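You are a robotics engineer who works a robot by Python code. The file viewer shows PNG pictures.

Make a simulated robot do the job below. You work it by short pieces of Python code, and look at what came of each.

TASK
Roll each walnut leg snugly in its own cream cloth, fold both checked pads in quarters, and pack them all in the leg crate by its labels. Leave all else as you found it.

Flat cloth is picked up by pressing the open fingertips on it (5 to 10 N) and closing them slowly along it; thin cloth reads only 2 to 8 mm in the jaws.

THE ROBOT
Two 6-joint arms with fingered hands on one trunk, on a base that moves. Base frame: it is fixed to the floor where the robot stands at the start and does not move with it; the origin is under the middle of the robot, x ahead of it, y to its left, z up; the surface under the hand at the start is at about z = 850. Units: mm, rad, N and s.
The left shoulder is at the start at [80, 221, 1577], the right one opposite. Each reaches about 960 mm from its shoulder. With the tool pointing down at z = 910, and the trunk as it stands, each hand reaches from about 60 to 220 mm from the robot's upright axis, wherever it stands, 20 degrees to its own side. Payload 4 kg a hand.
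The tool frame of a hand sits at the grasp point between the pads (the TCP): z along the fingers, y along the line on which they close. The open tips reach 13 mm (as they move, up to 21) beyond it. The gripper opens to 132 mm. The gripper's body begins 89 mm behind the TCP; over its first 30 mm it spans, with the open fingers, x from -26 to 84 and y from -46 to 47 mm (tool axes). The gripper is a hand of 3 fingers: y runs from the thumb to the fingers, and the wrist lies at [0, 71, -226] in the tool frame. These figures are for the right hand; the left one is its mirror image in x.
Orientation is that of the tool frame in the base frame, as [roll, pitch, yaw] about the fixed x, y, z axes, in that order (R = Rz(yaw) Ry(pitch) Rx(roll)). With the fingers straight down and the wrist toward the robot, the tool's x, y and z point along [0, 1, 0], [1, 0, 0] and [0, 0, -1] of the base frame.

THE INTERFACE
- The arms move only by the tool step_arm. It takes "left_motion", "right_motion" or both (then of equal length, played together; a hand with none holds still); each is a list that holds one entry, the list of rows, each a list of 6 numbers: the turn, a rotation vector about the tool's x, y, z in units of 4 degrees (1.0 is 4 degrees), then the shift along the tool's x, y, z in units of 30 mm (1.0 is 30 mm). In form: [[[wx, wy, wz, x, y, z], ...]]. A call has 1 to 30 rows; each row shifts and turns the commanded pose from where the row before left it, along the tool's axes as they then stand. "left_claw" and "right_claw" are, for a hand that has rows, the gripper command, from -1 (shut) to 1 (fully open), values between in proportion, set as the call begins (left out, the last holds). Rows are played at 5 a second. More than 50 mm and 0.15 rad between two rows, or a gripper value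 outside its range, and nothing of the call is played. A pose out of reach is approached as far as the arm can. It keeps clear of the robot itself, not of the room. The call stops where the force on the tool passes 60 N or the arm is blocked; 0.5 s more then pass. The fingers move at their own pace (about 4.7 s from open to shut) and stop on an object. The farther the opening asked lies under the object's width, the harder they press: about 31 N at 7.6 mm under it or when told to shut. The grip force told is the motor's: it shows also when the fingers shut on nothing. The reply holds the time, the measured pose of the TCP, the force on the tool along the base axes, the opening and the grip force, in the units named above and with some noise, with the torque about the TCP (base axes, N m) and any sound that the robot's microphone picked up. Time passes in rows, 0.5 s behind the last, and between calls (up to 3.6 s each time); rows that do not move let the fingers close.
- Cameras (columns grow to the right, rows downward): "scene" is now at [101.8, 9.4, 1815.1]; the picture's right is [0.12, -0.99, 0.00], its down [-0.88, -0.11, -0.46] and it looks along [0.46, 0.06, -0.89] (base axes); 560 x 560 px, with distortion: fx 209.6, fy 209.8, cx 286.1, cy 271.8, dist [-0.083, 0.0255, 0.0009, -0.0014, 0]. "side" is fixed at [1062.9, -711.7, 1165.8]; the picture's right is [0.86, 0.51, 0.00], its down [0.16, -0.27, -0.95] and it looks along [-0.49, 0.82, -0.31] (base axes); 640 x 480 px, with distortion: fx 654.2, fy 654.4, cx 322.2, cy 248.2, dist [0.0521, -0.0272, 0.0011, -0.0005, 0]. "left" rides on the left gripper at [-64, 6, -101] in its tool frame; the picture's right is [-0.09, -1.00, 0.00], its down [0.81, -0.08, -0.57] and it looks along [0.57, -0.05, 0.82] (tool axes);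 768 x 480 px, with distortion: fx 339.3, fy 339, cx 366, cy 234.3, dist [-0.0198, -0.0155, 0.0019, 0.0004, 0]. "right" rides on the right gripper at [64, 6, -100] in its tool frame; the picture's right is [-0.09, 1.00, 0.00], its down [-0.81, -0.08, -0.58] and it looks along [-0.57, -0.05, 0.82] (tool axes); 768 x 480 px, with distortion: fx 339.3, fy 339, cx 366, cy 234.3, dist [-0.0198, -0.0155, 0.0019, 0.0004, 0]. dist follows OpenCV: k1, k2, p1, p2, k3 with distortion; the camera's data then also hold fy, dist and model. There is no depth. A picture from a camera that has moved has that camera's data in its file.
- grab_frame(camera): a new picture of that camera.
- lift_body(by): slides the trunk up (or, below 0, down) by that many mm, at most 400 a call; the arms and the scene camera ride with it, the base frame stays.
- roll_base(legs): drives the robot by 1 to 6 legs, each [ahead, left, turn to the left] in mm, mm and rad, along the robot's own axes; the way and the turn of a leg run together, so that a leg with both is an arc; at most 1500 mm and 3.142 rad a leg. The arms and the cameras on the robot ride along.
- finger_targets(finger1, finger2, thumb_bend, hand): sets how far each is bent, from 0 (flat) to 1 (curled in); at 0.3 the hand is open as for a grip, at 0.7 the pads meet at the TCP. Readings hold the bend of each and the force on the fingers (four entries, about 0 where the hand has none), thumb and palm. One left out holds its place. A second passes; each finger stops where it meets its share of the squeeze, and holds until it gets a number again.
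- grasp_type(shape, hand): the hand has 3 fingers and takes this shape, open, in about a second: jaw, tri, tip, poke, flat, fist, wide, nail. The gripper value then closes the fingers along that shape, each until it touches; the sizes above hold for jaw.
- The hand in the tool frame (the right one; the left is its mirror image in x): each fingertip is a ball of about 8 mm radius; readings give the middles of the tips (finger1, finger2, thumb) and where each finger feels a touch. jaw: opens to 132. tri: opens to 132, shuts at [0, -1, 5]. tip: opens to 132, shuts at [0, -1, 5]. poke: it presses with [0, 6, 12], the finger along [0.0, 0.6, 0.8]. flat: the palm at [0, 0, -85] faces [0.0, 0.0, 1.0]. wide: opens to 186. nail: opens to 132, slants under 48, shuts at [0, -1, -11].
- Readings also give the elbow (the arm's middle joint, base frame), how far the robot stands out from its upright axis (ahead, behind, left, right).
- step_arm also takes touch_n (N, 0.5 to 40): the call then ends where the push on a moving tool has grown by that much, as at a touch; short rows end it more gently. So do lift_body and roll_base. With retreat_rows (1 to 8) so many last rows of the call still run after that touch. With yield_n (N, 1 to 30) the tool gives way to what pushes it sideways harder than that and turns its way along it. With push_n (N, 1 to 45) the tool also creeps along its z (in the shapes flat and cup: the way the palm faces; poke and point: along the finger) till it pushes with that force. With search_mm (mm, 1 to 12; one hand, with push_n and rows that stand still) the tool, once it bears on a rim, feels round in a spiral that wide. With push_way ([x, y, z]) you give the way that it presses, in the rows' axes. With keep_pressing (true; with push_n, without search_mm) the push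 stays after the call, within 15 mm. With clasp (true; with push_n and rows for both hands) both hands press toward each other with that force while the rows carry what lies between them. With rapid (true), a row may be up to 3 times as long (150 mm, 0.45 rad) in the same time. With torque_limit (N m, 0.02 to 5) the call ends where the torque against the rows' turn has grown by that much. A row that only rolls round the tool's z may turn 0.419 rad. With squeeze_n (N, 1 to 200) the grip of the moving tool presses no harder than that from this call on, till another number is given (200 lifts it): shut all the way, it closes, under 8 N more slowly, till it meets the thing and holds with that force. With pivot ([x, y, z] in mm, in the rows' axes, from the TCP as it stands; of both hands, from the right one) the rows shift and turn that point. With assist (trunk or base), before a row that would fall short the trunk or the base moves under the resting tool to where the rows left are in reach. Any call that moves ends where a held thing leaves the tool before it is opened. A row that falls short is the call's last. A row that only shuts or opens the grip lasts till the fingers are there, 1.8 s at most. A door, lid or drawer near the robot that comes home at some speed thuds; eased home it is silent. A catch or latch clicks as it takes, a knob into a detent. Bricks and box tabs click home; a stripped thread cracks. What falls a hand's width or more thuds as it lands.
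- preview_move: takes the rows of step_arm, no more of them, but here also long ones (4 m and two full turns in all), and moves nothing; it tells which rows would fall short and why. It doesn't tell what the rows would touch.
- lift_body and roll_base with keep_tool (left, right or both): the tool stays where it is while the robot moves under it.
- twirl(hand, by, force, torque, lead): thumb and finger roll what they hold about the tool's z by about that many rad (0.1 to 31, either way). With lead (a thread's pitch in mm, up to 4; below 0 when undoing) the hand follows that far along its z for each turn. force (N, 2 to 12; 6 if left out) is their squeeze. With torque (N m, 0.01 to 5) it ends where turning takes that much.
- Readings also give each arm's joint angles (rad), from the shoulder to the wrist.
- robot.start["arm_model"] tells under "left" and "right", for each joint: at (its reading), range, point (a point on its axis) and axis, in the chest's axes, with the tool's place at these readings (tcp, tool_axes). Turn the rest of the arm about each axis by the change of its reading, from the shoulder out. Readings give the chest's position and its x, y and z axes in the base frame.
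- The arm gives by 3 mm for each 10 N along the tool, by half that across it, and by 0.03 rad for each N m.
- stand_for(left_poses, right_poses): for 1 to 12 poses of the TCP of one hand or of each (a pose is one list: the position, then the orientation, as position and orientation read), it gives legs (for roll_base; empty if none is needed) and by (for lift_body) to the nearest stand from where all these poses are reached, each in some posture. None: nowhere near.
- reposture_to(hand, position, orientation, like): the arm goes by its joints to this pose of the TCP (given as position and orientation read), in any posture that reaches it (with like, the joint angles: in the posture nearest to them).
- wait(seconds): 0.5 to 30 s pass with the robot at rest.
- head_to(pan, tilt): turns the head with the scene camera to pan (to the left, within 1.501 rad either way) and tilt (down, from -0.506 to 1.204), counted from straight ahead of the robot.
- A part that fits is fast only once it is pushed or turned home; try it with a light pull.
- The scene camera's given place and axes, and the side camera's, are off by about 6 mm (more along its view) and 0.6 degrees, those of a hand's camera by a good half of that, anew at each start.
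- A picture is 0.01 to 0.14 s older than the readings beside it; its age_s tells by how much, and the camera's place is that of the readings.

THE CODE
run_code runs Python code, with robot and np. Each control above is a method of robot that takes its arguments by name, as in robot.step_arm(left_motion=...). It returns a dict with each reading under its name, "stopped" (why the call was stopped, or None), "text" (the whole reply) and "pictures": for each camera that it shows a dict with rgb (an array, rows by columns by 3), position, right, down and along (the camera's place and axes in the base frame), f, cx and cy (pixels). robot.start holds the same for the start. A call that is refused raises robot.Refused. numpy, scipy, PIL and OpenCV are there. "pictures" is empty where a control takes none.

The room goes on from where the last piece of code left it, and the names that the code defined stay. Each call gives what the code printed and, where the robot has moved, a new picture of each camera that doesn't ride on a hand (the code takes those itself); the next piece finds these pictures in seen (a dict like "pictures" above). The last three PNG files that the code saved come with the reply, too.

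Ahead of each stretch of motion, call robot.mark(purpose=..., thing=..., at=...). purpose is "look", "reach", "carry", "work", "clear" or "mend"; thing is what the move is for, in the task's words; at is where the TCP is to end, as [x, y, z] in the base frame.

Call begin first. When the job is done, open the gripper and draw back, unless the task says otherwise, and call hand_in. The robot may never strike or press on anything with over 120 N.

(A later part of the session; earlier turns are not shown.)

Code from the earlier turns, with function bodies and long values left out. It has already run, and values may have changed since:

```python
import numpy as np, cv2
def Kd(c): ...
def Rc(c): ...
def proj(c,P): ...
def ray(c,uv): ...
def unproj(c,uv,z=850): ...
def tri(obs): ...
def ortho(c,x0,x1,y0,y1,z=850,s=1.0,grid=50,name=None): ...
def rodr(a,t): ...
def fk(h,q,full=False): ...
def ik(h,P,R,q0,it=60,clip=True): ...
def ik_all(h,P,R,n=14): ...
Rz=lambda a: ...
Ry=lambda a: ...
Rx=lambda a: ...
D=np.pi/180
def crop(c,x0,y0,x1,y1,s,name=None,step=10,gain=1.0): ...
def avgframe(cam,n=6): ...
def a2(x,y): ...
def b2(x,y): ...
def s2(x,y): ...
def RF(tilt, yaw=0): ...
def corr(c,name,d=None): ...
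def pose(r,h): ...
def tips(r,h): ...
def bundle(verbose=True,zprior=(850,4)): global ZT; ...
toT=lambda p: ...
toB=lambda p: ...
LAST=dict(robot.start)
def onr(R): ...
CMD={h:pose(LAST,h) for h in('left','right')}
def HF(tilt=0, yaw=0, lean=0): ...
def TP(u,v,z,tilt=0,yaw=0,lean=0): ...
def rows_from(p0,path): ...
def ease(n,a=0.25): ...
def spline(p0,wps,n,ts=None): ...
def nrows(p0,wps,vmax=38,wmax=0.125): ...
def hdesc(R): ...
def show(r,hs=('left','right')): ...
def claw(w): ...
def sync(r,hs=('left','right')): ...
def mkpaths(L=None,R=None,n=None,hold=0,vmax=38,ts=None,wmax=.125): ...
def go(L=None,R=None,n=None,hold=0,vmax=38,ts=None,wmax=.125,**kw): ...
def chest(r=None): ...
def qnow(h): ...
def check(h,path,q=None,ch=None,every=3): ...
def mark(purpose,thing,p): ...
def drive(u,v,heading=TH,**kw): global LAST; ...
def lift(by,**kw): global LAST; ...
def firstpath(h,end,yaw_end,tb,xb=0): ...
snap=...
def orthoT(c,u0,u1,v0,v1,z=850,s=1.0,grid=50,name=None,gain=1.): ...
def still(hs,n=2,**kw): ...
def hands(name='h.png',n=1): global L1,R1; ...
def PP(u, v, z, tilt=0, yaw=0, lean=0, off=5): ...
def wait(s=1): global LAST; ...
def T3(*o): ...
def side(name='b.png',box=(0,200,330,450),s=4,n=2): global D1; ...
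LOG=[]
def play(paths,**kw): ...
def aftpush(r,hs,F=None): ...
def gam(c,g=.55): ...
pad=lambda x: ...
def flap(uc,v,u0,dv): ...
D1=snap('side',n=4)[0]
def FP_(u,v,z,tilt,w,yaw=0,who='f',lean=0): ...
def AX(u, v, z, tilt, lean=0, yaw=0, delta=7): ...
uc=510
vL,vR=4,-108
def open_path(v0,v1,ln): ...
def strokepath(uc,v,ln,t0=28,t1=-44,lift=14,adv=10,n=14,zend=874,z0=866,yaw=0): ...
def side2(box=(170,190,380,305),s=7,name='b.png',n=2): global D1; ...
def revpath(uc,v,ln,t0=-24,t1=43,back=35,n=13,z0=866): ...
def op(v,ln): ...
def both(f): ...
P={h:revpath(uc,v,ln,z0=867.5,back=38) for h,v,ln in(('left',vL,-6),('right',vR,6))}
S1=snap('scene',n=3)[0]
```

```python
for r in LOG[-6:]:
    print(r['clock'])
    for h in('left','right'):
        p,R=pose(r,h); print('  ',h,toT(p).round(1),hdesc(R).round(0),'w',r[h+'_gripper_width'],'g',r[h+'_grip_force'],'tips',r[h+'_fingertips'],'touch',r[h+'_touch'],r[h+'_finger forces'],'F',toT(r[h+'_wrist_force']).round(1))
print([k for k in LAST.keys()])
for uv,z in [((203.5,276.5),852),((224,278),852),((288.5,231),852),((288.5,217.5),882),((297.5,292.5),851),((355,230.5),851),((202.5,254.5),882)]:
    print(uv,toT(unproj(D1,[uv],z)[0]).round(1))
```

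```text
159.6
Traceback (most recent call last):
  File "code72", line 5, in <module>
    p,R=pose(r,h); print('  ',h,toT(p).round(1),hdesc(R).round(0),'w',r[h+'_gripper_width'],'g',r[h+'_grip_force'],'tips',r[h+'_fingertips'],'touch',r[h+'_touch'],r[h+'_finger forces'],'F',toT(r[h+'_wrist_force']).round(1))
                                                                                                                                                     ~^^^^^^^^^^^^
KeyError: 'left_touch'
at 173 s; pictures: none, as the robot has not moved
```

```python
for r in LOG[-6:]:
    print(r['clock'])
    for h in('left','right'):
        p,R=pose(r,h); print('  ',h,toT(p).round(1),hdesc(R).round(0),'w',r[h+'_gripper_width'],'g',r[h+'_grip_force'],'tips',r[h+'_fingertips'],'touch',r.get(h+'_touch'),r[h+'_finger forces'],'F',toT(r[h+'_wrist_force']).round(1))
print([k for k in LAST.keys()])
for uv,z in [((203.5,276.5),852),((224,278),852),((288.5,231),852),((288.5,217.5),882),((297.5,292.5),851),((355,230.5),851),((202.5,254.5),882)]:
    print(uv,toT(unproj(D1,[uv],z)[0]).round(1))
```

```text
159.6
   left [500.7   6.  886.3] [28.  0. -6.] w 55.6 g 0.1 tips [[-12.4, 36.3, 4.5], [12.0, 36.3, 5.1], [0.1, -38.0, 3.4]] touch None [0.0, 0.0, 0.1, 0.0, 0.1, 0.1] F [-0.7  0.6 -1.6]
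   right [ 499.9 -109.6  886.8] [28.  0.  6.] w 55.9 g 0.1 tips [[12.4, 36.6, 5.9], [-12.6, 36.4, 4.5], [0.0, -37.4, 3.8]] touch None [0.0, 0.0, 0.0, 0.0, 0.0, 0.0] F [-0.1 -1.7  1.2]
162.0
   left [515.6   5.7 884.1] [-24.  -0.  -6.] w 51.7 g 0.0 tips [[-11.7, 34.2, 4.4], [11.7, 34.1, 4.7], [-0.1, -34.5, 3.8]] touch None [0.0, 0.1, 0.0, 0.0, 0.0, 0.1] F [ 0.5 -1.1  0.8]
   right [ 515.3 -110.7  884.4] [-24.  -0.   6.] w 52.3 g 0.1 tips [[11.8, 34.7, 5.7], [-11.9, 34.8, 5.5], [0.0, -34.5, 4.1]] touch None [0.0, 0.1, 0.0, 0.1, 0.0, 0.1] F [-0.4  0.2 -0.7]
165.3
   left [517.5   5.2 885. ] [-24.  -0.  -6.] w 15.6 g 5.4 tips [[-11.8, 17.8, 5.3], [11.7, 15.5, 6.1], [0.4, -13.1, 2.1]] touch [None, None, [-0.3, -7.9, 10.4]] [0.2, 0.2, 0.0, 0.0, 0.4, 0.0] F [ 2.5  2.  19.3]
   right [ 516.  -110.4  885. ] [-24.   0.   6.] w 16.6 g 5.0 tips [[12.2, 18.5, 6.2], [-11.8, 14.7, 6.1], [-0.2, -17.8, 4.0]] touch [[11.5, 13.2, 10.9], [-11.2, 10.0, 11.4], [0.1, -12.4, 9.6]] [1.4, 0.4, 0.0, 0.0, 0.8, 0.0] F [ 0.1 -4.6 20. ]
167.3
   left [515.3   5.6 877.3] [-24.  -0.  -6.] w 37.7 g 0.1 tips [[-11.7, 26.8, 5.2], [12.8, 26.5, 4.9], [0.4, -26.2, 3.8]] touch None [0.0, 0.0, 0.0, 0.0, 0.0, 0.0] F [ 1.  -1.7  0.8]
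   right [ 514.7 -109.7  877.3] [-24.  -0.   6.] w 35.9 g 0.0 tips [[11.8, 25.8, 6.0], [-12.8, 26.9, 4.6], [0.0, -27.3, 4.7]] touch None [0.0, 0.0, 0.1, 0.1, 0.1, 0.0] F [-0.3  0.2  0.1]
169.0
   left [515.    5.4 878. ] [-24.  -0.  -6.] w 22.9 g 8.2 tips [[-12.0, 20.9, 6.4], [11.4, 20.6, 6.7], [0.1, -22.0, 3.9]] touch None [0.3, 0.3, 0.1, 0.0, 0.1, 0.0] F [-0.4 -0.4  3.7]
   right [ 514.8 -109.7  878.2] [-24.  -0.   6.] w 22.4 g 8.6 tips [[12.2, 21.1, 6.8], [-12.6, 21.0, 6.4], [0.1, -22.7, 4.7]] touch [[12.6, 14.4, 8.1], None, [-0.1, -14.9, 8.2]] [0.5, 0.1, 0.0, 0.1, 0.3, 0.1] F [-0.3 -0.   3.1]
173.0
   left [464.2   4.9 883.1] [43. -0. -6.] w 5.7 g 7.6 tips [[-11.2, 5.6, 3.4], [12.4, 6.2, 2.6], [0.5, -7.1, 1.6]] touch [None, None, [-4.8, -6.8, 11.9]] [0.1, 0.1, 0.0, 0.0, 1.5, 0.0] F [-1.5  0.1  1. ]
   right [ 463.3 -109.6  883.9] [43.  0.  6.] w 6.5 g 7.6 tips [[12.6, 7.0, 4.2], [-12.5, 7.4, 2.6], [-0.2, -6.7, 0.7]] touch [None, None, [5.0, -6.9, 12.0]] [0.0, 0.0, 0.0, 0.0, 1.2, 0.0] F [-0.1  0.3  3.7]
['stopped', 'text', 'clock', 'left_position', 'left_orientation', 'left_wrist_force', 'left_ft_torque', 'left_gripper_width', 'left_grip_force', 'left_shape', 'left_bend', 'left_finger forces', 'left_fingertips', 'left_touch', 'left_joint angles', 'left_elbow', 'right_position', 'right_orientation', 'right_wrist_force', 'right_ft_torque', 'right_gripper_width', 'right_grip_force', 'right_shape', 'right_bend', 'right_finger forces', 'right_fingertips', 'right_touch', 'right_joint angles', 'right_elbow', "left joints allow a turn about the tool's z of", "right joints allow a turn about the tool's z of", 'trunk travel left (down, up)', 'robot x, y, heading', 'stands out', 'chest position', 'chest axes', 'head pan, tilt', 'pictures']
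(203.5, 276.5) [ 469.7 -188.9  852. ]
(224, 278) [ 498.7 -186.3  852. ]
(288.5, 231) [503.9  42.3 852. ]
(288.5, 217.5) [513.5  19.2 882. ]
(297.5, 292.5) [ 609.6 -204.4  851. ]
(355, 230.5) [607.6  78.8 851. ]
(202.5, 254.5) [ 468.6 -185.5  882. ]
at 173 s; pictures: none, as the robot has not moved
```

```python
mark('work','cream cloth round the walnut leg',CMD['right'])
r=still(['left','right'],3,lw=20,rw=20)
hands(); side2()
```

```text
t 174.6 stopped None
  left [464.8   4.9 881.7] tilt,yaw,lean [43.3 -0.1 -5.6] err [ 0.6  0.  -1.3] F [-0.8  0.6 -2.4] w 20.8 g 0.1 ff [0.0, 0.0, 0.0, 0.0, 0.0, 0.1]
  right [ 464.1 -110.3  882.8] tilt,yaw,lean [43.   0.1  6. ] err [-0.1 -1.4 -0.2] F [ 0.1 -0.6  1.5] w 21.3 g 0.1 ff [0.0, 0.0, 0.0, 0.0, 0.0, 0.0]
   ['left_mean force: [-0.85, 0.16, -1.58]', 'right_mean force: [0.06, -0.52, 2.05]', "left joints allow a turn about the tool's z of: [0.698, -5.236]", "right joints allow a turn about the tool's z of: [5.061, -0.698]"]
at 175 s; pictures: scene, side, h.png, b.png
```

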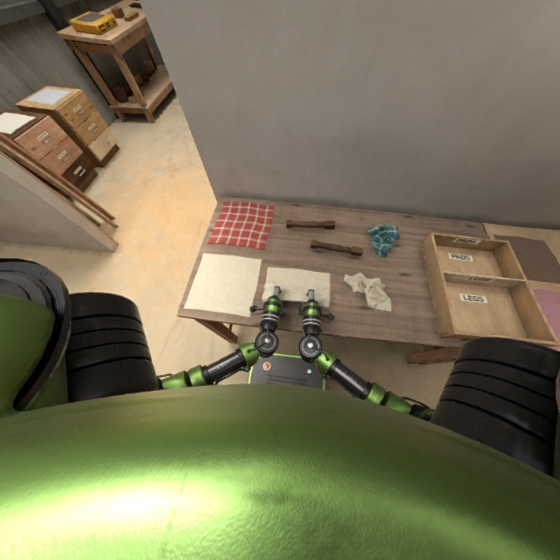

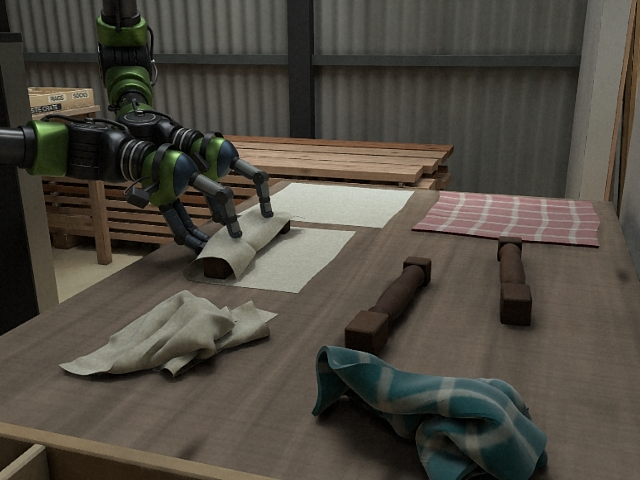

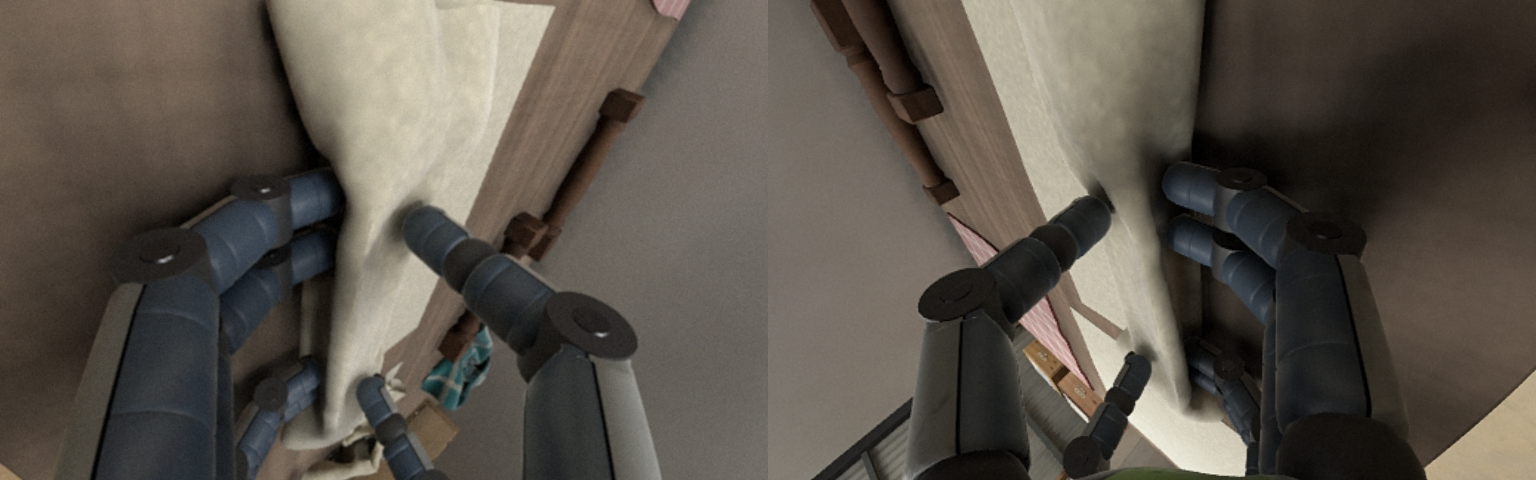

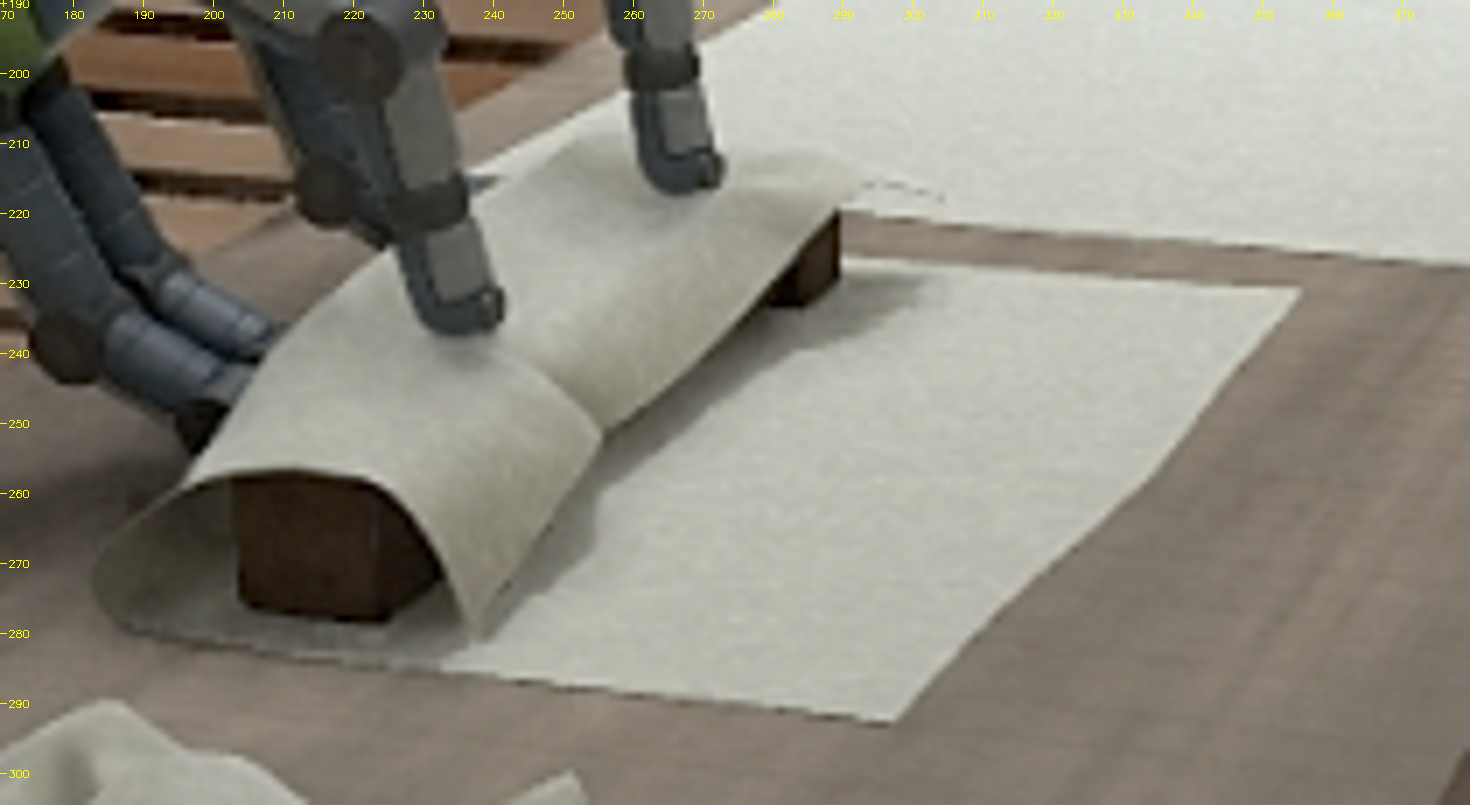

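```python
print(LAST['clock'], toT(CMD['left'][0]), toT(CMD['right'][0]))
vL,vR=3,-108
uL,uR=487.5,485.5
def pre(uc,v,ln): return [AX(uc-3,v,872,33,ln,delta=12),AX(uc,v,870,20,ln,delta=8),AX(uc,v,867,13,ln,delta=1)]
mark('reach','walnut leg in its cream cloth',pre(uR,vR,6)[-1])
r=go(L=pre(uL,vL,-6),R=pre(uR,vR,6),n=8,hold=1,lw=48,rw=48)
hands(); side2()
for h in('left','right'): print(toT(tips(r,h).T).T.round(1) if False else np.array([toT(t) for t in tips(r,h)]).round(1))
```

```text
174.6 [464.16   4.88 883.03] [ 464.16 -108.88  883.03]
t 176.9 stopped None
  left [486.8   3.4 872.4] tilt,yaw,lean [12.9  0.2 -5.7] err [ 0.5 -0.1  0.1] F [-1.9  1.   3.6] w 48.1 g 0.0 ff [4.4, 0.0, 0.0, 0.0, 0.0, 0.0]
  right [ 483.9 -109.5  872.4] tilt,yaw,lean [12.7  0.1  5.7] err [-0.4 -1.   0.1] F [ 0.6 -1.2  2.7] w 47.8 g 0.1 ff [1.5, 0.0, 0.0, 0.0, 0.0, 0.0]
   ['left_touch: [[-16.3, 30.2, 13.9], -, -]', 'right_touch: [[16.2, 30.4, 14.6], -, -]', "left joints allow a turn about the tool's z of: [0.349, -1.745]", "right joints allow a turn about the tool's z of: [1.571, -0.349]"]
[[457.5  14.4 859.8]
 [456.8  -9.6 862. ]
 [519.6   3.5 875.5]]
[[ 455.  -120.3  859.3]
 [ 453.7  -96.   861.4]
 [ 515.6 -109.8  875.6]]
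at 177 s; pictures: scene, side, h.png, b.png
```

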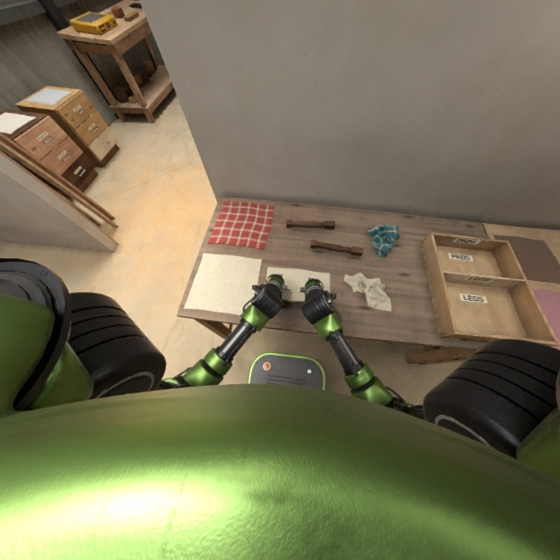

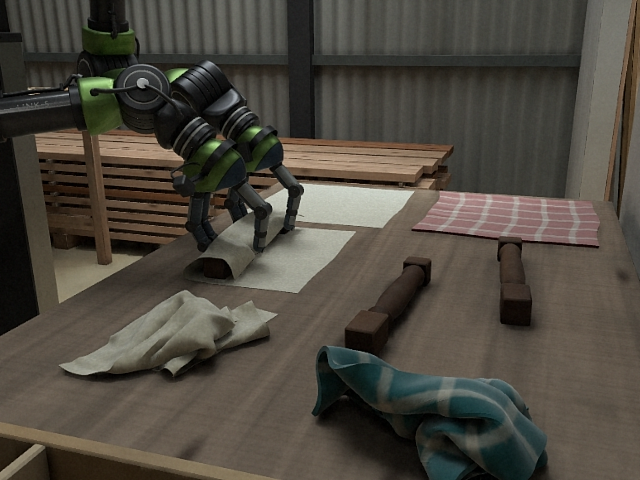

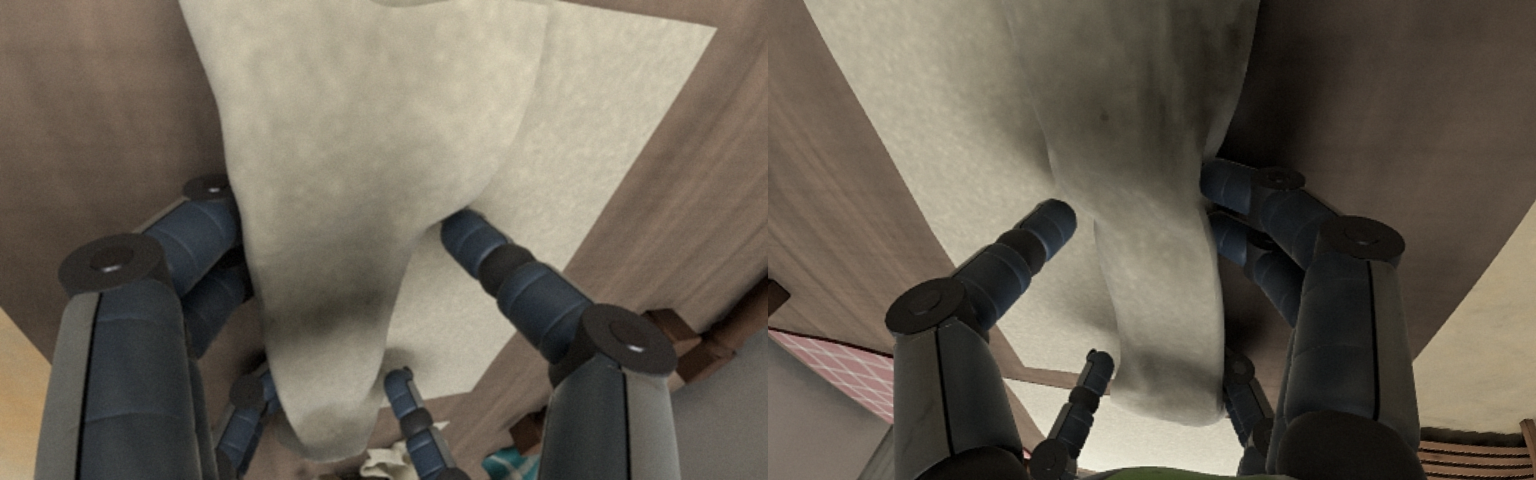

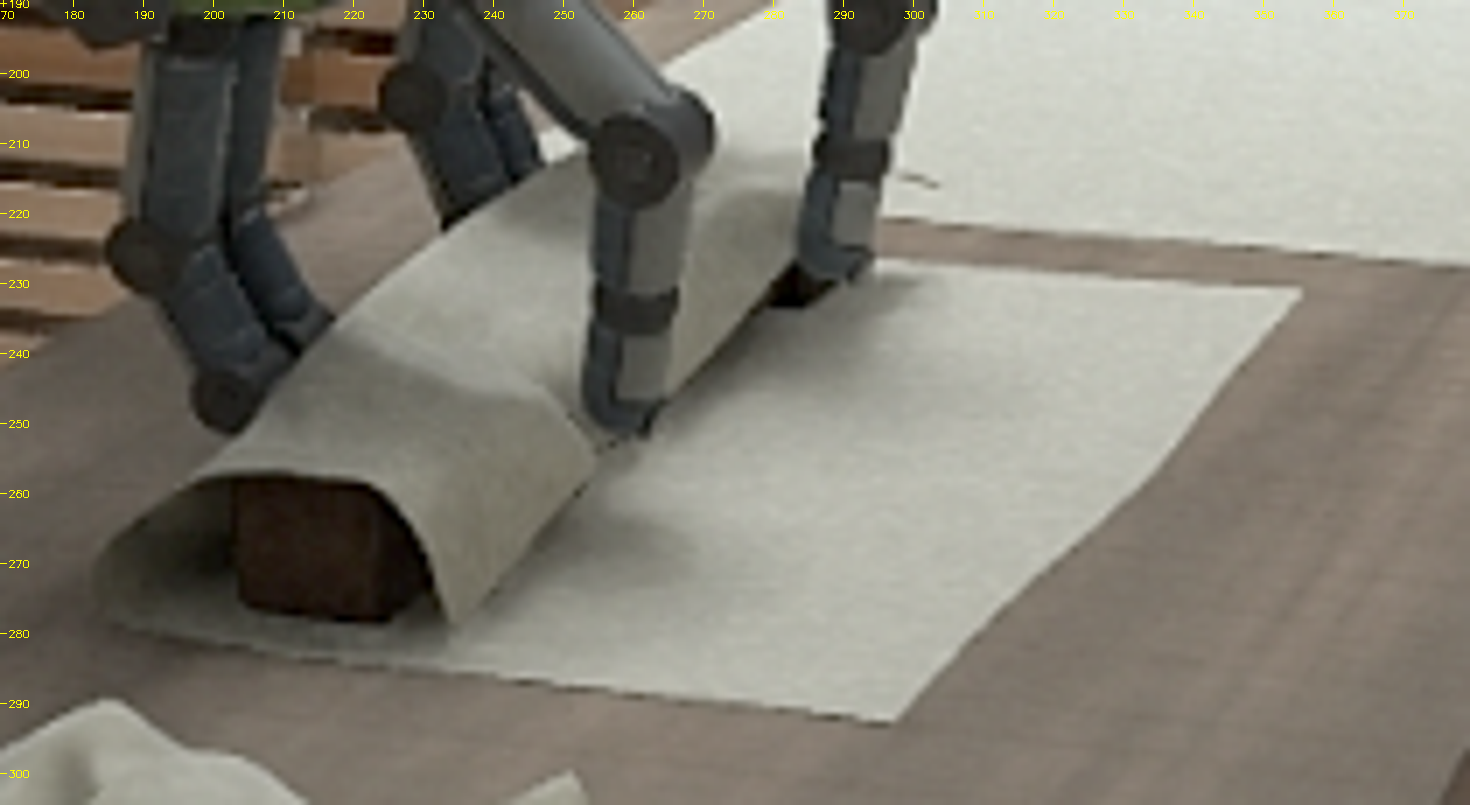

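```python
def TT(r):
    for h in('left','right'): print('   tips',h,np.array([toT(t) for t in tips(r,h)]).round(1).tolist(), 'gap %.1f'%((r[h+'_fingertips'][0][1]+r[h+'_fingertips'][1][1])/2-r[h+'_fingertips'][2][1]))
mark('work','walnut leg in its cream cloth',CMD['right'])
r=still(['left','right'],3,lw=0,rw=0,squeeze_n=12); TT(r)
hands(); side2()
```

```text
t 180.2 stopped None
  left [487.2   3.3 870.3] tilt,yaw,lean [13.2  0.2 -5.8] err [ 0.9 -0.2 -2. ] F [ 0.2 -0.5 -0.4] w 23.9 g 11.5 ff [1.2, 1.6, 0.0, 0.1, 4.6, 0.0]
  right [ 484.1 -109.5  872.3] tilt,yaw,lean [12.8  0.1  5.7] err [-0.2 -0.9 -0. ] F [-0.3 -0.6  2.1] w 24.7 g 11.9 ff [1.5, 0.2, 0.0, 0.1, 3.1, 0.0]
   ['left_mean force: [-0.5, -0.27, 0.28]', 'left_touch: [[-11.7, 9.1, 4.3], [11.5, 10.1, 8.3], [0.0, -21.0, 2.3]]', 'right_mean force: [0.24, -0.99, 1.21]', 'right_touch: [[12.4, 8.5, 7.3], -, [0.6, -22.5, 4.8]]', "left joints allow a turn about the tool's z of: [0.349, -1.745]", "right joints allow a turn about the tool's z of: [1.571, -0.349]"]
   tips left [[473.3, 14.6, 858.8], [473.3, -9.0, 861.9], [515.1, 3.9, 871.7]] gap 43.3
   tips right [[470.5, -121.5, 862.3], [470.2, -96.7, 864.9], [514.0, -109.7, 875.3]] gap 45.1
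at 180 s; pictures: scene, side, h.png, b.png
```

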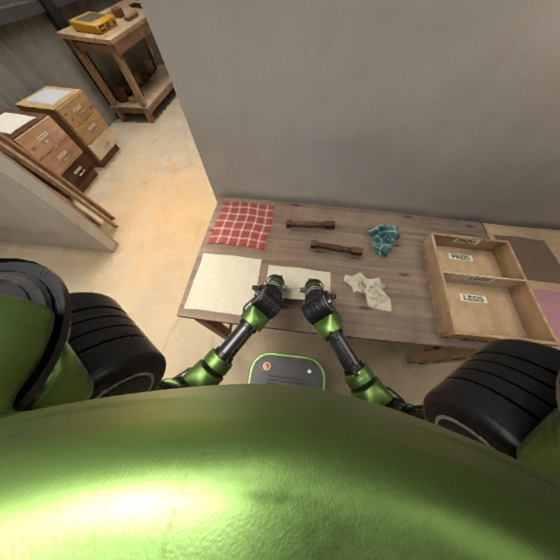

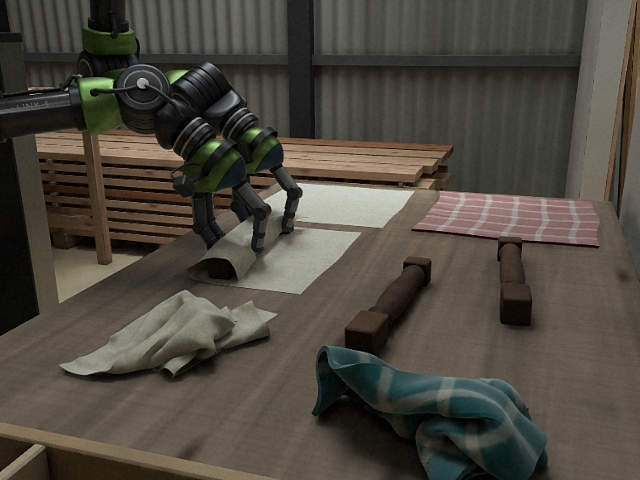

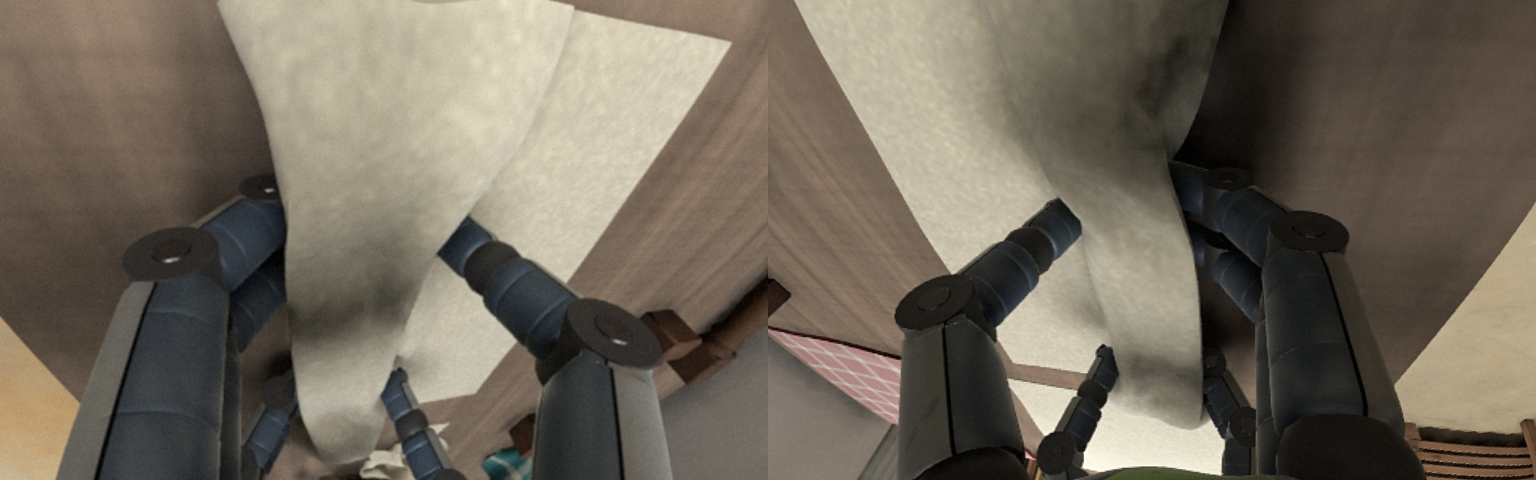

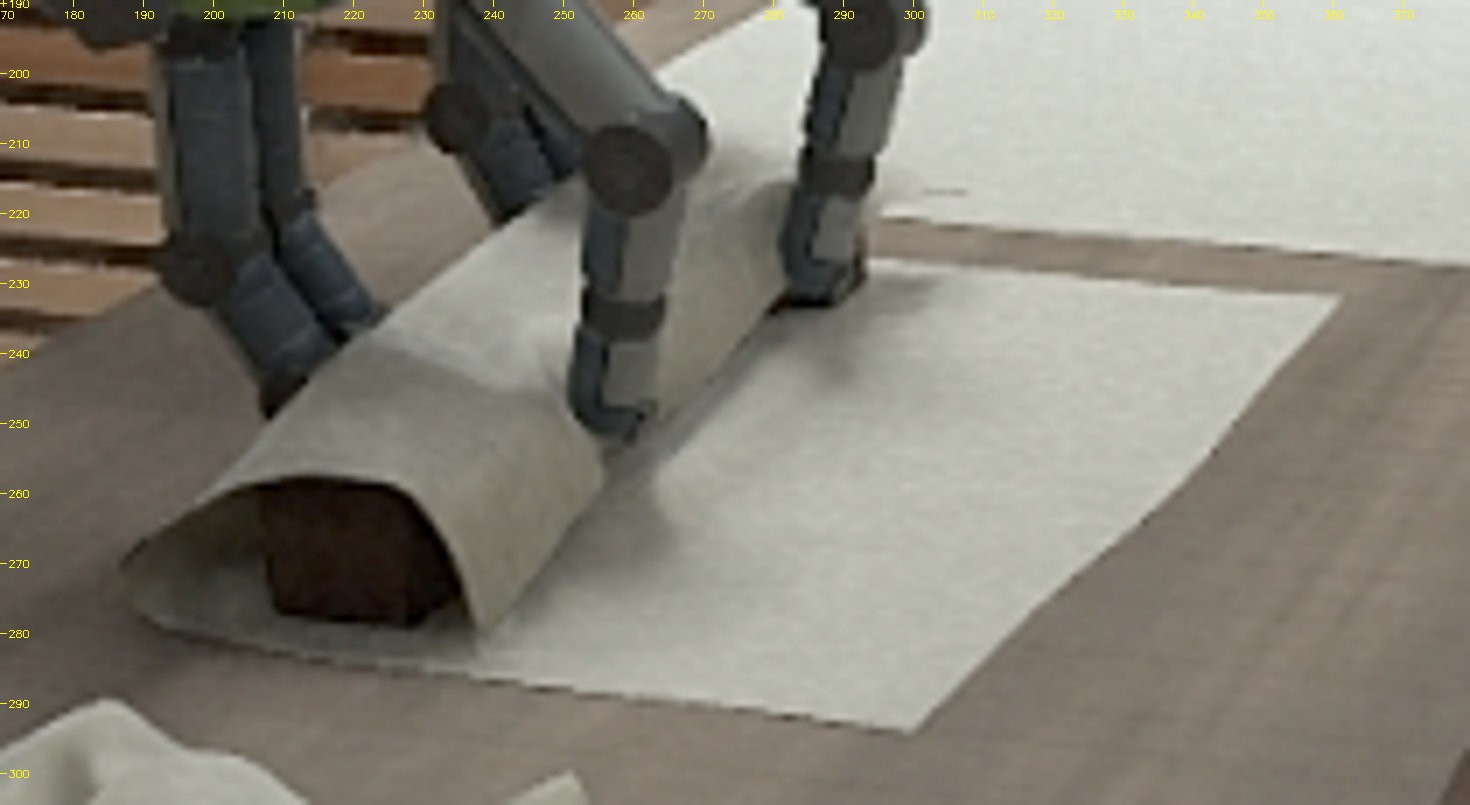

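```python
def gpiv(r,h):
    t=np.array(r[h+'_fingertips']); p=((t[0]+t[1])/2+t[2])/2; p[0]=0; return p
def turnpath(r,h,t1,z1,adv,n=11,ln=None,dz=1.0):
    p,R=CMD[h]; piv=gpiv(r,h)+[0,0,dz]; a0=toT(p+R@piv); t0,yw,l0=hdesc(R); out=[]
    for s_ in ease(n,.25):
        th=s_*abs(t0-t1)*D; thE=abs(t0-t1)*D; hz=lambda a:16*(np.sin(a)+np.cos(a)-1)
        a=a0+[adv*s_**1.3,0,hz(th)+s_**.7*(z1-a0[2]-hz(thE))]
        Rn=HF(t0+(t1-t0)*s_,yw,l0); out.append((toB(a)-Rn@piv,Rn))
    print(h,'axis',a0.round(1),'->',a.round(1)); return out
P={h:turnpath(r,h,-39,877.5,12) for h in('left','right')}
for h in P: check(h,P[h],every=20)
mark('work','roll the walnut leg in its cloth',P['right'][-1])
r=play(P); TT(r)
hands(); side2()
```

```text
left axis [493.5   3.  867.1] -> [505.5   3.  877.5]
right axis [ 492.6 -108.2  868.5] -> [ 504.6 -108.2  877.5]
left 0 [-0.53 -0.33  2.01 -0.46 -0.89 -2.41]  dq 0.07
left 10 [-0.28  0.21  1.51  0.1  -1.68 -2.84]  dq 0.03
right 0 [-0.61 -0.3   1.98 -0.51 -0.93 -2.34]  dq 0.05
right 10 [-0.34  0.23  1.49  0.09 -1.67 -2.8 ]  dq 0.03
t 182.9 stopped None
  left [505.6   3.9 884.9] tilt,yaw,lean [-39.1   0.5  -5.7] err [ 0.4 -0.1 -1.5] F [ 1.  -1.9 -0.9] w 23.9 g 11.8 ff [1.8, 1.8, 0.1, 0.0, 5.0, 0.1]
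  right [ 502.9 -110.1  886.1] tilt,yaw,lean [-39.4  -0.2   5.7] err [ 0.4 -1.1 -0.2] F [1.1 0.6 1.6] w 24.4 g 12.3 ff [2.3, 0.2, 0.0, 0.0, 4.6, 0.0]
   ['left_touch: [[-12.1, 10.1, 6.2], [11.2, 9.7, 7.0], [-0.5, -20.8, 3.2]]', 'right_touch: [[12.0, 8.9, 7.2], -, [-0.1, -22.0, 5.7]]', "left joints allow a turn about the tool's z of: [0.175, -0.873]", "right joints allow a turn about the tool's z of: [0.873, -0.175]"]
   tips left [[488.8, 16.5, 888.2], [489.8, -7.7, 890.9], [524.1, 1.4, 865.3]] gap 42.4
   tips right [[487.6, -123.5, 890.1], [488.6, -98.6, 891.4], [522.0, -107.7, 865.1]] gap 42.5
at 183 s; pictures: scene, side, h.png, b.png
```

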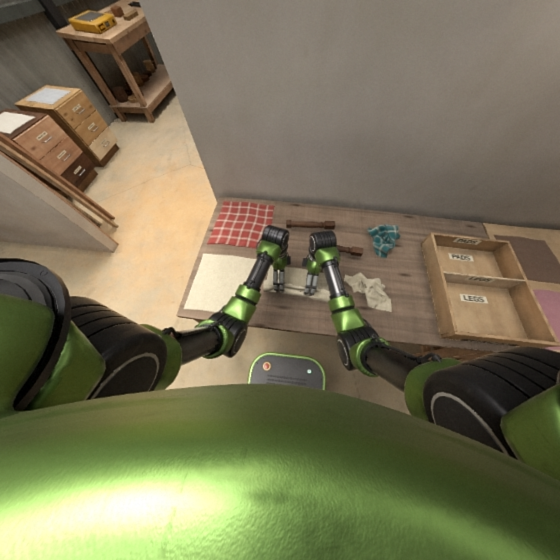

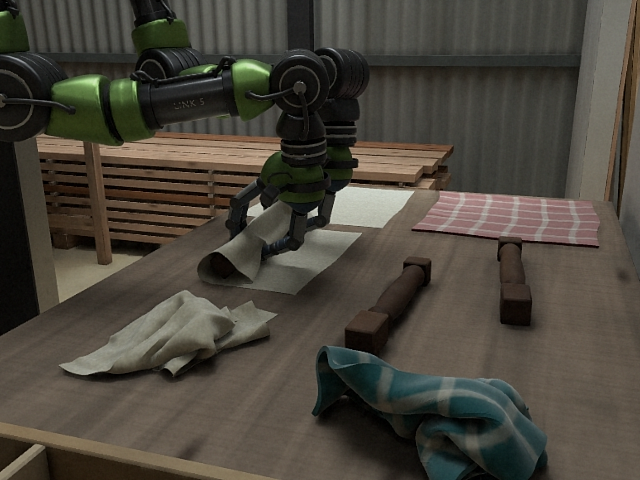

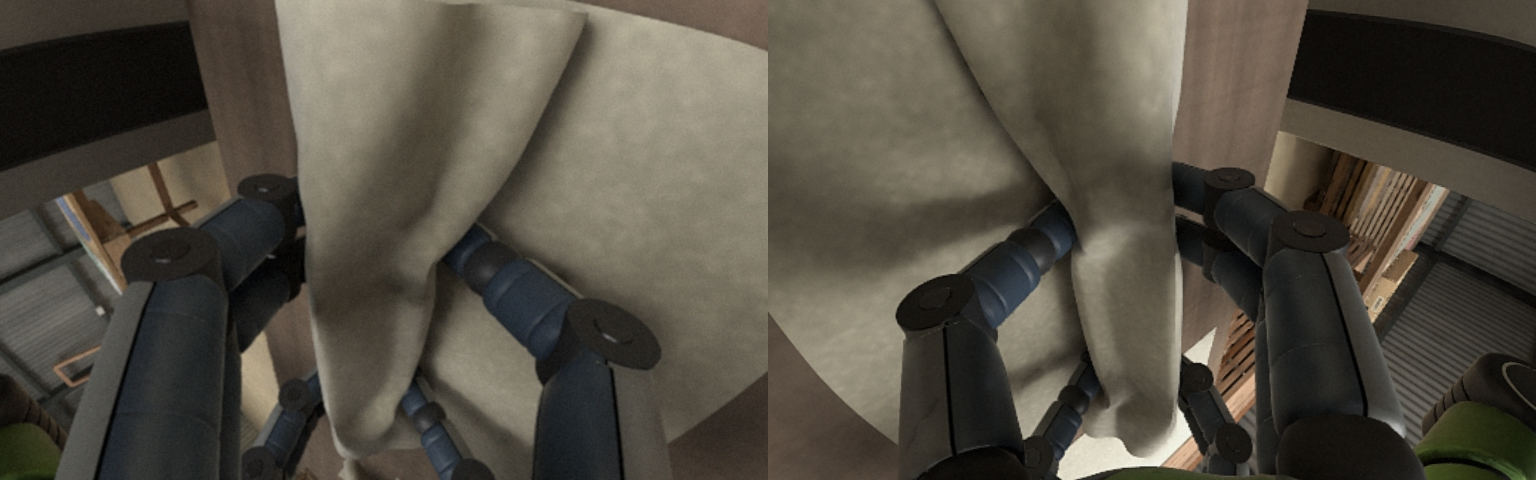

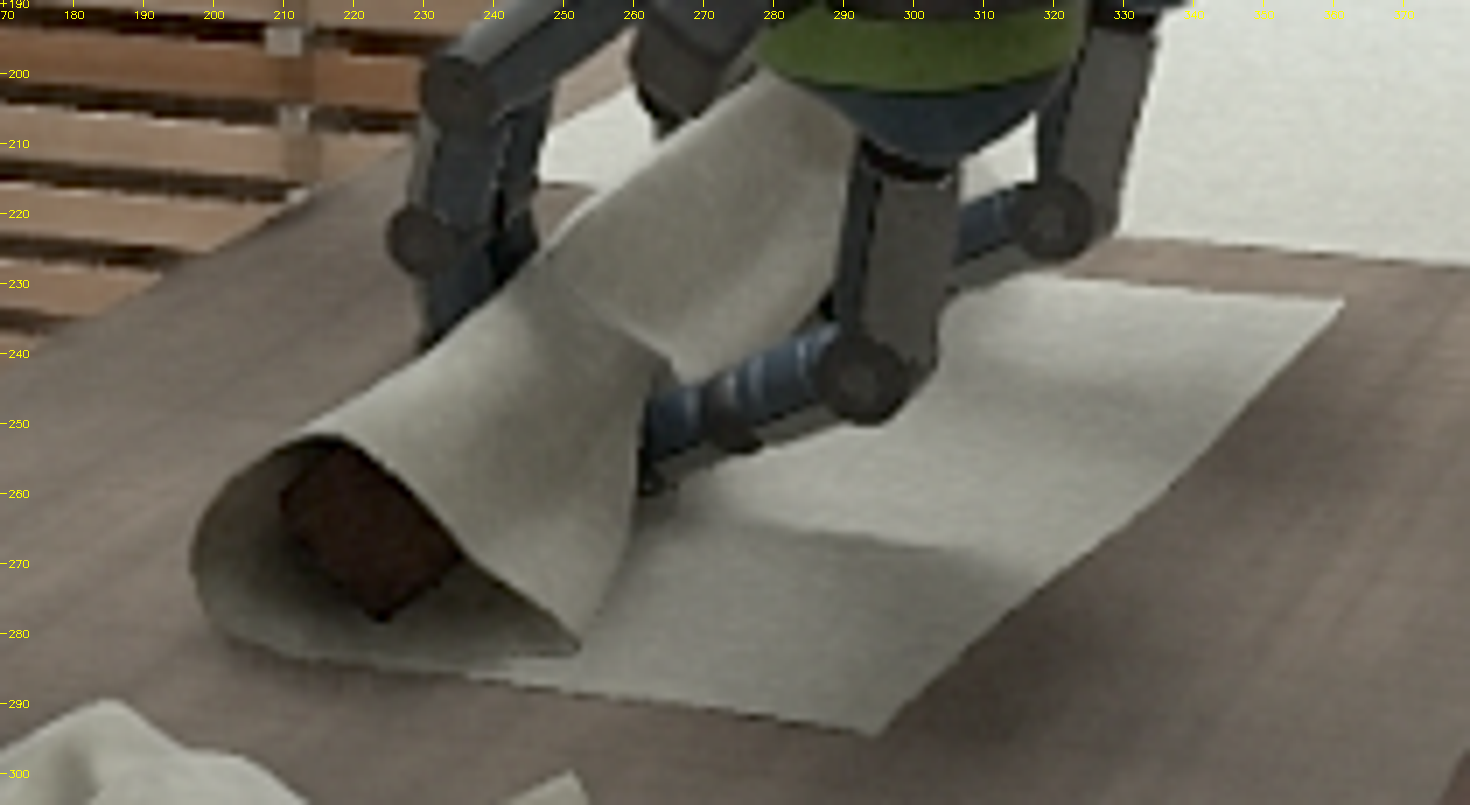

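```python
def shift(P,du=0,dv=0,dz=0): return (P[0]+toB([du,dv,0])+[0,0,dz],P[1])
print(toB([1,0,0]))
r=go(L=[shift(CMD['left'],9,0,2),shift(CMD['left'],17,0,2.5)],R=[shift(CMD['right'],9,0,2),shift(CMD['right'],17,0,2.5)],n=5,lw=38,rw=38); TT(r)
hands(); side2()
```

```text
[0.98 0.22 0.  ]
t 185.0 stopped None
  left [522.4   4.2 888.1] tilt,yaw,lean [-39.1   0.4  -5.8] err [ 0.2  0.2 -0.8] F [ 1.  -1.6  1.1] w 38.5 g 0.0 ff [0.0, 0.0, 0.1, 0.0, 0.0, 0.1]
  right [ 519.1 -109.5  888.2] tilt,yaw,lean [-39.4   0.    5.7] err [-0.3 -0.4 -0.6] F [-0.2 -0.5  0.3] w 39.0 g 0.1 ff [0.1, 0.0, 0.0, 0.1, 0.0, 0.0]
   ["left joints allow a turn about the tool's z of: [0.175, -1.047]", "right joints allow a turn about the tool's z of: [0.873, -0.175]"]
   tips left [[498.3, 17.2, 899.8], [497.6, -6.0, 902.5], [541.4, 3.3, 867.8]] gap 54.9
   tips right [[494.8, -122.8, 900.6], [494.7, -98.8, 902.4], [538.9, -107.7, 867.2]] gap 56.0
at 185 s; pictures: scene, side, h.png, b.png
```

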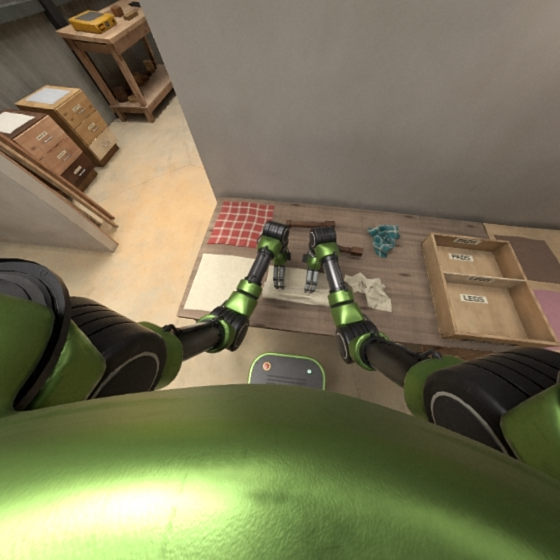

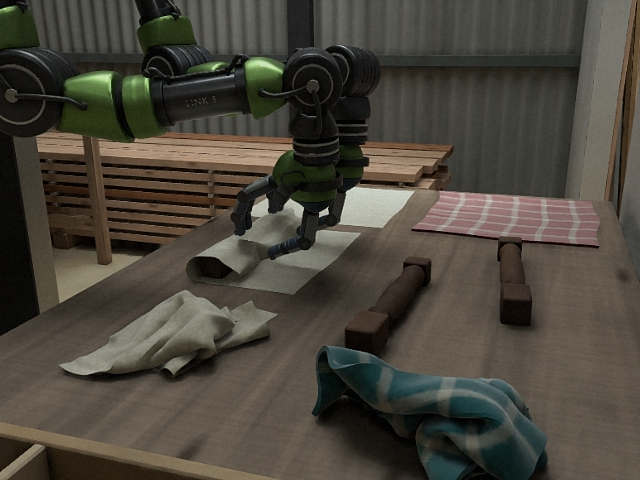

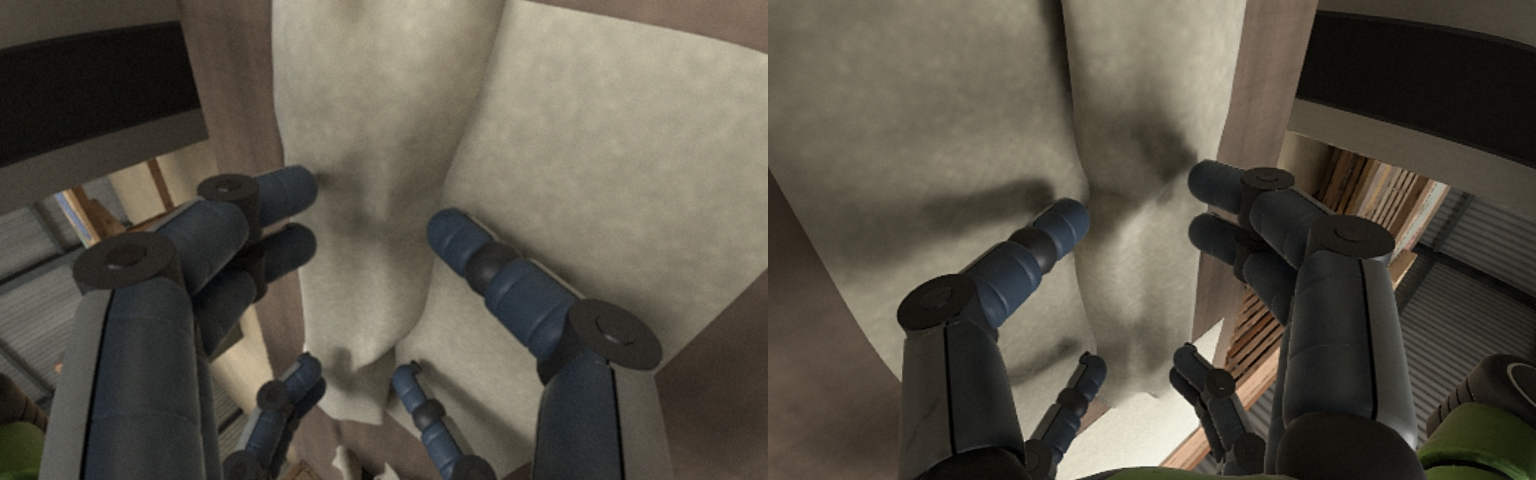

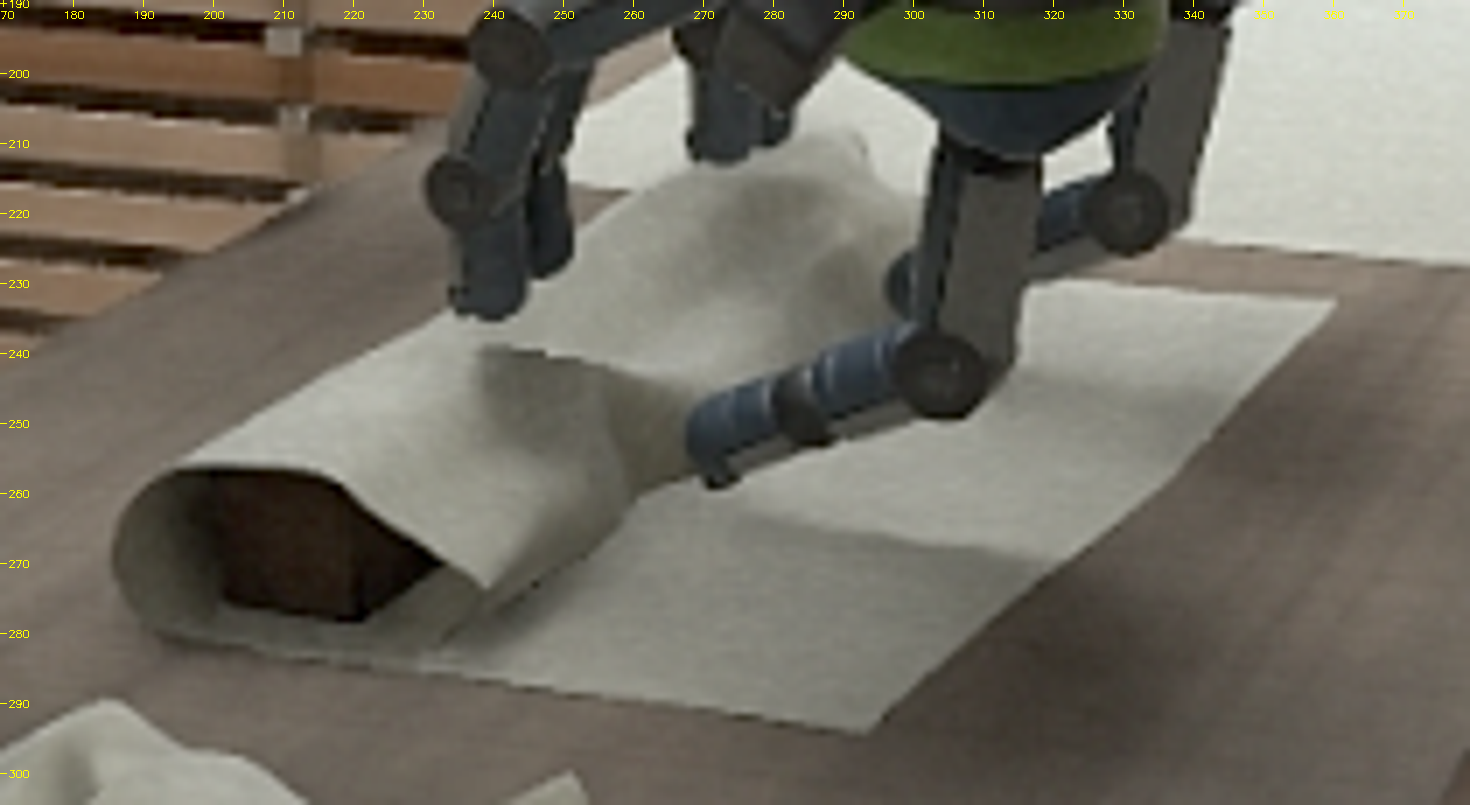

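```python
for uv,z in [((200.5,276),852),((220,278),852)]: print(uv,toT(unproj(D1,[uv],z)[0]).round(1))
def regrip(uc,v,ln,za=867,w=44,t0=20,yaw=0,first=True):
    W=[FP_(uc-3,v,za+32,-22,w,yaw,lean=ln),FP_(uc-22,v,za+19,0,w,yaw,lean=ln),FP_(uc-26,v,za+5,t0-7,w,yaw,lean=ln),FP_(uc-24,v,za-5.5,t0,w,yaw,lean=ln)]
    return W if first else W[1:]
uL,uR=482.5,480
mark('reach','walnut leg in its cream cloth',regrip(uR,vR,6)[-1])
r=go(L=regrip(uL,vL,-6),R=regrip(uR,vR,6),n=12,hold=1,lw=44,rw=44); TT(r)
hands(); side2()
```

```text
(200.5, 276) [ 464.9 -188.3  852. ]
(220, 278) [ 493.6 -187.8  852. ]
t 188.3 stopped None
  left [485.3   4.2 875.3] tilt,yaw,lean [20.4 -0.  -5.8] err [ 0.2 -0.3 -0.6] F [-1.1  0.7  1.1] w 43.7 g 0.1 ff [0.0, 0.0, 0.0, 0.0, 0.0, 0.1]
  right [ 481.5 -110.1  876.4] tilt,yaw,lean [19.7  0.3  5.8] err [-1.2 -0.6  0.5] F [ 0.4 -0.7  1.7] w 44.5 g 0.1 ff [0.0, 0.0, 0.0, 0.1, 0.1, 0.0]
   ["left joints allow a turn about the tool's z of: [0.349, -1.92]", "right joints allow a turn about the tool's z of: [1.745, -0.349]"]
   tips left [[459.7, 14.5, 858.9], [458.8, -8.8, 861.9], [515.5, 4.6, 882.0]] gap 60.2
   tips right [[454.5, -120.7, 859.9], [454.5, -97.1, 862.7], [511.1, -110.8, 883.4]] gap 60.8
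at 188 s; pictures: scene, side, h.png, b.png
```

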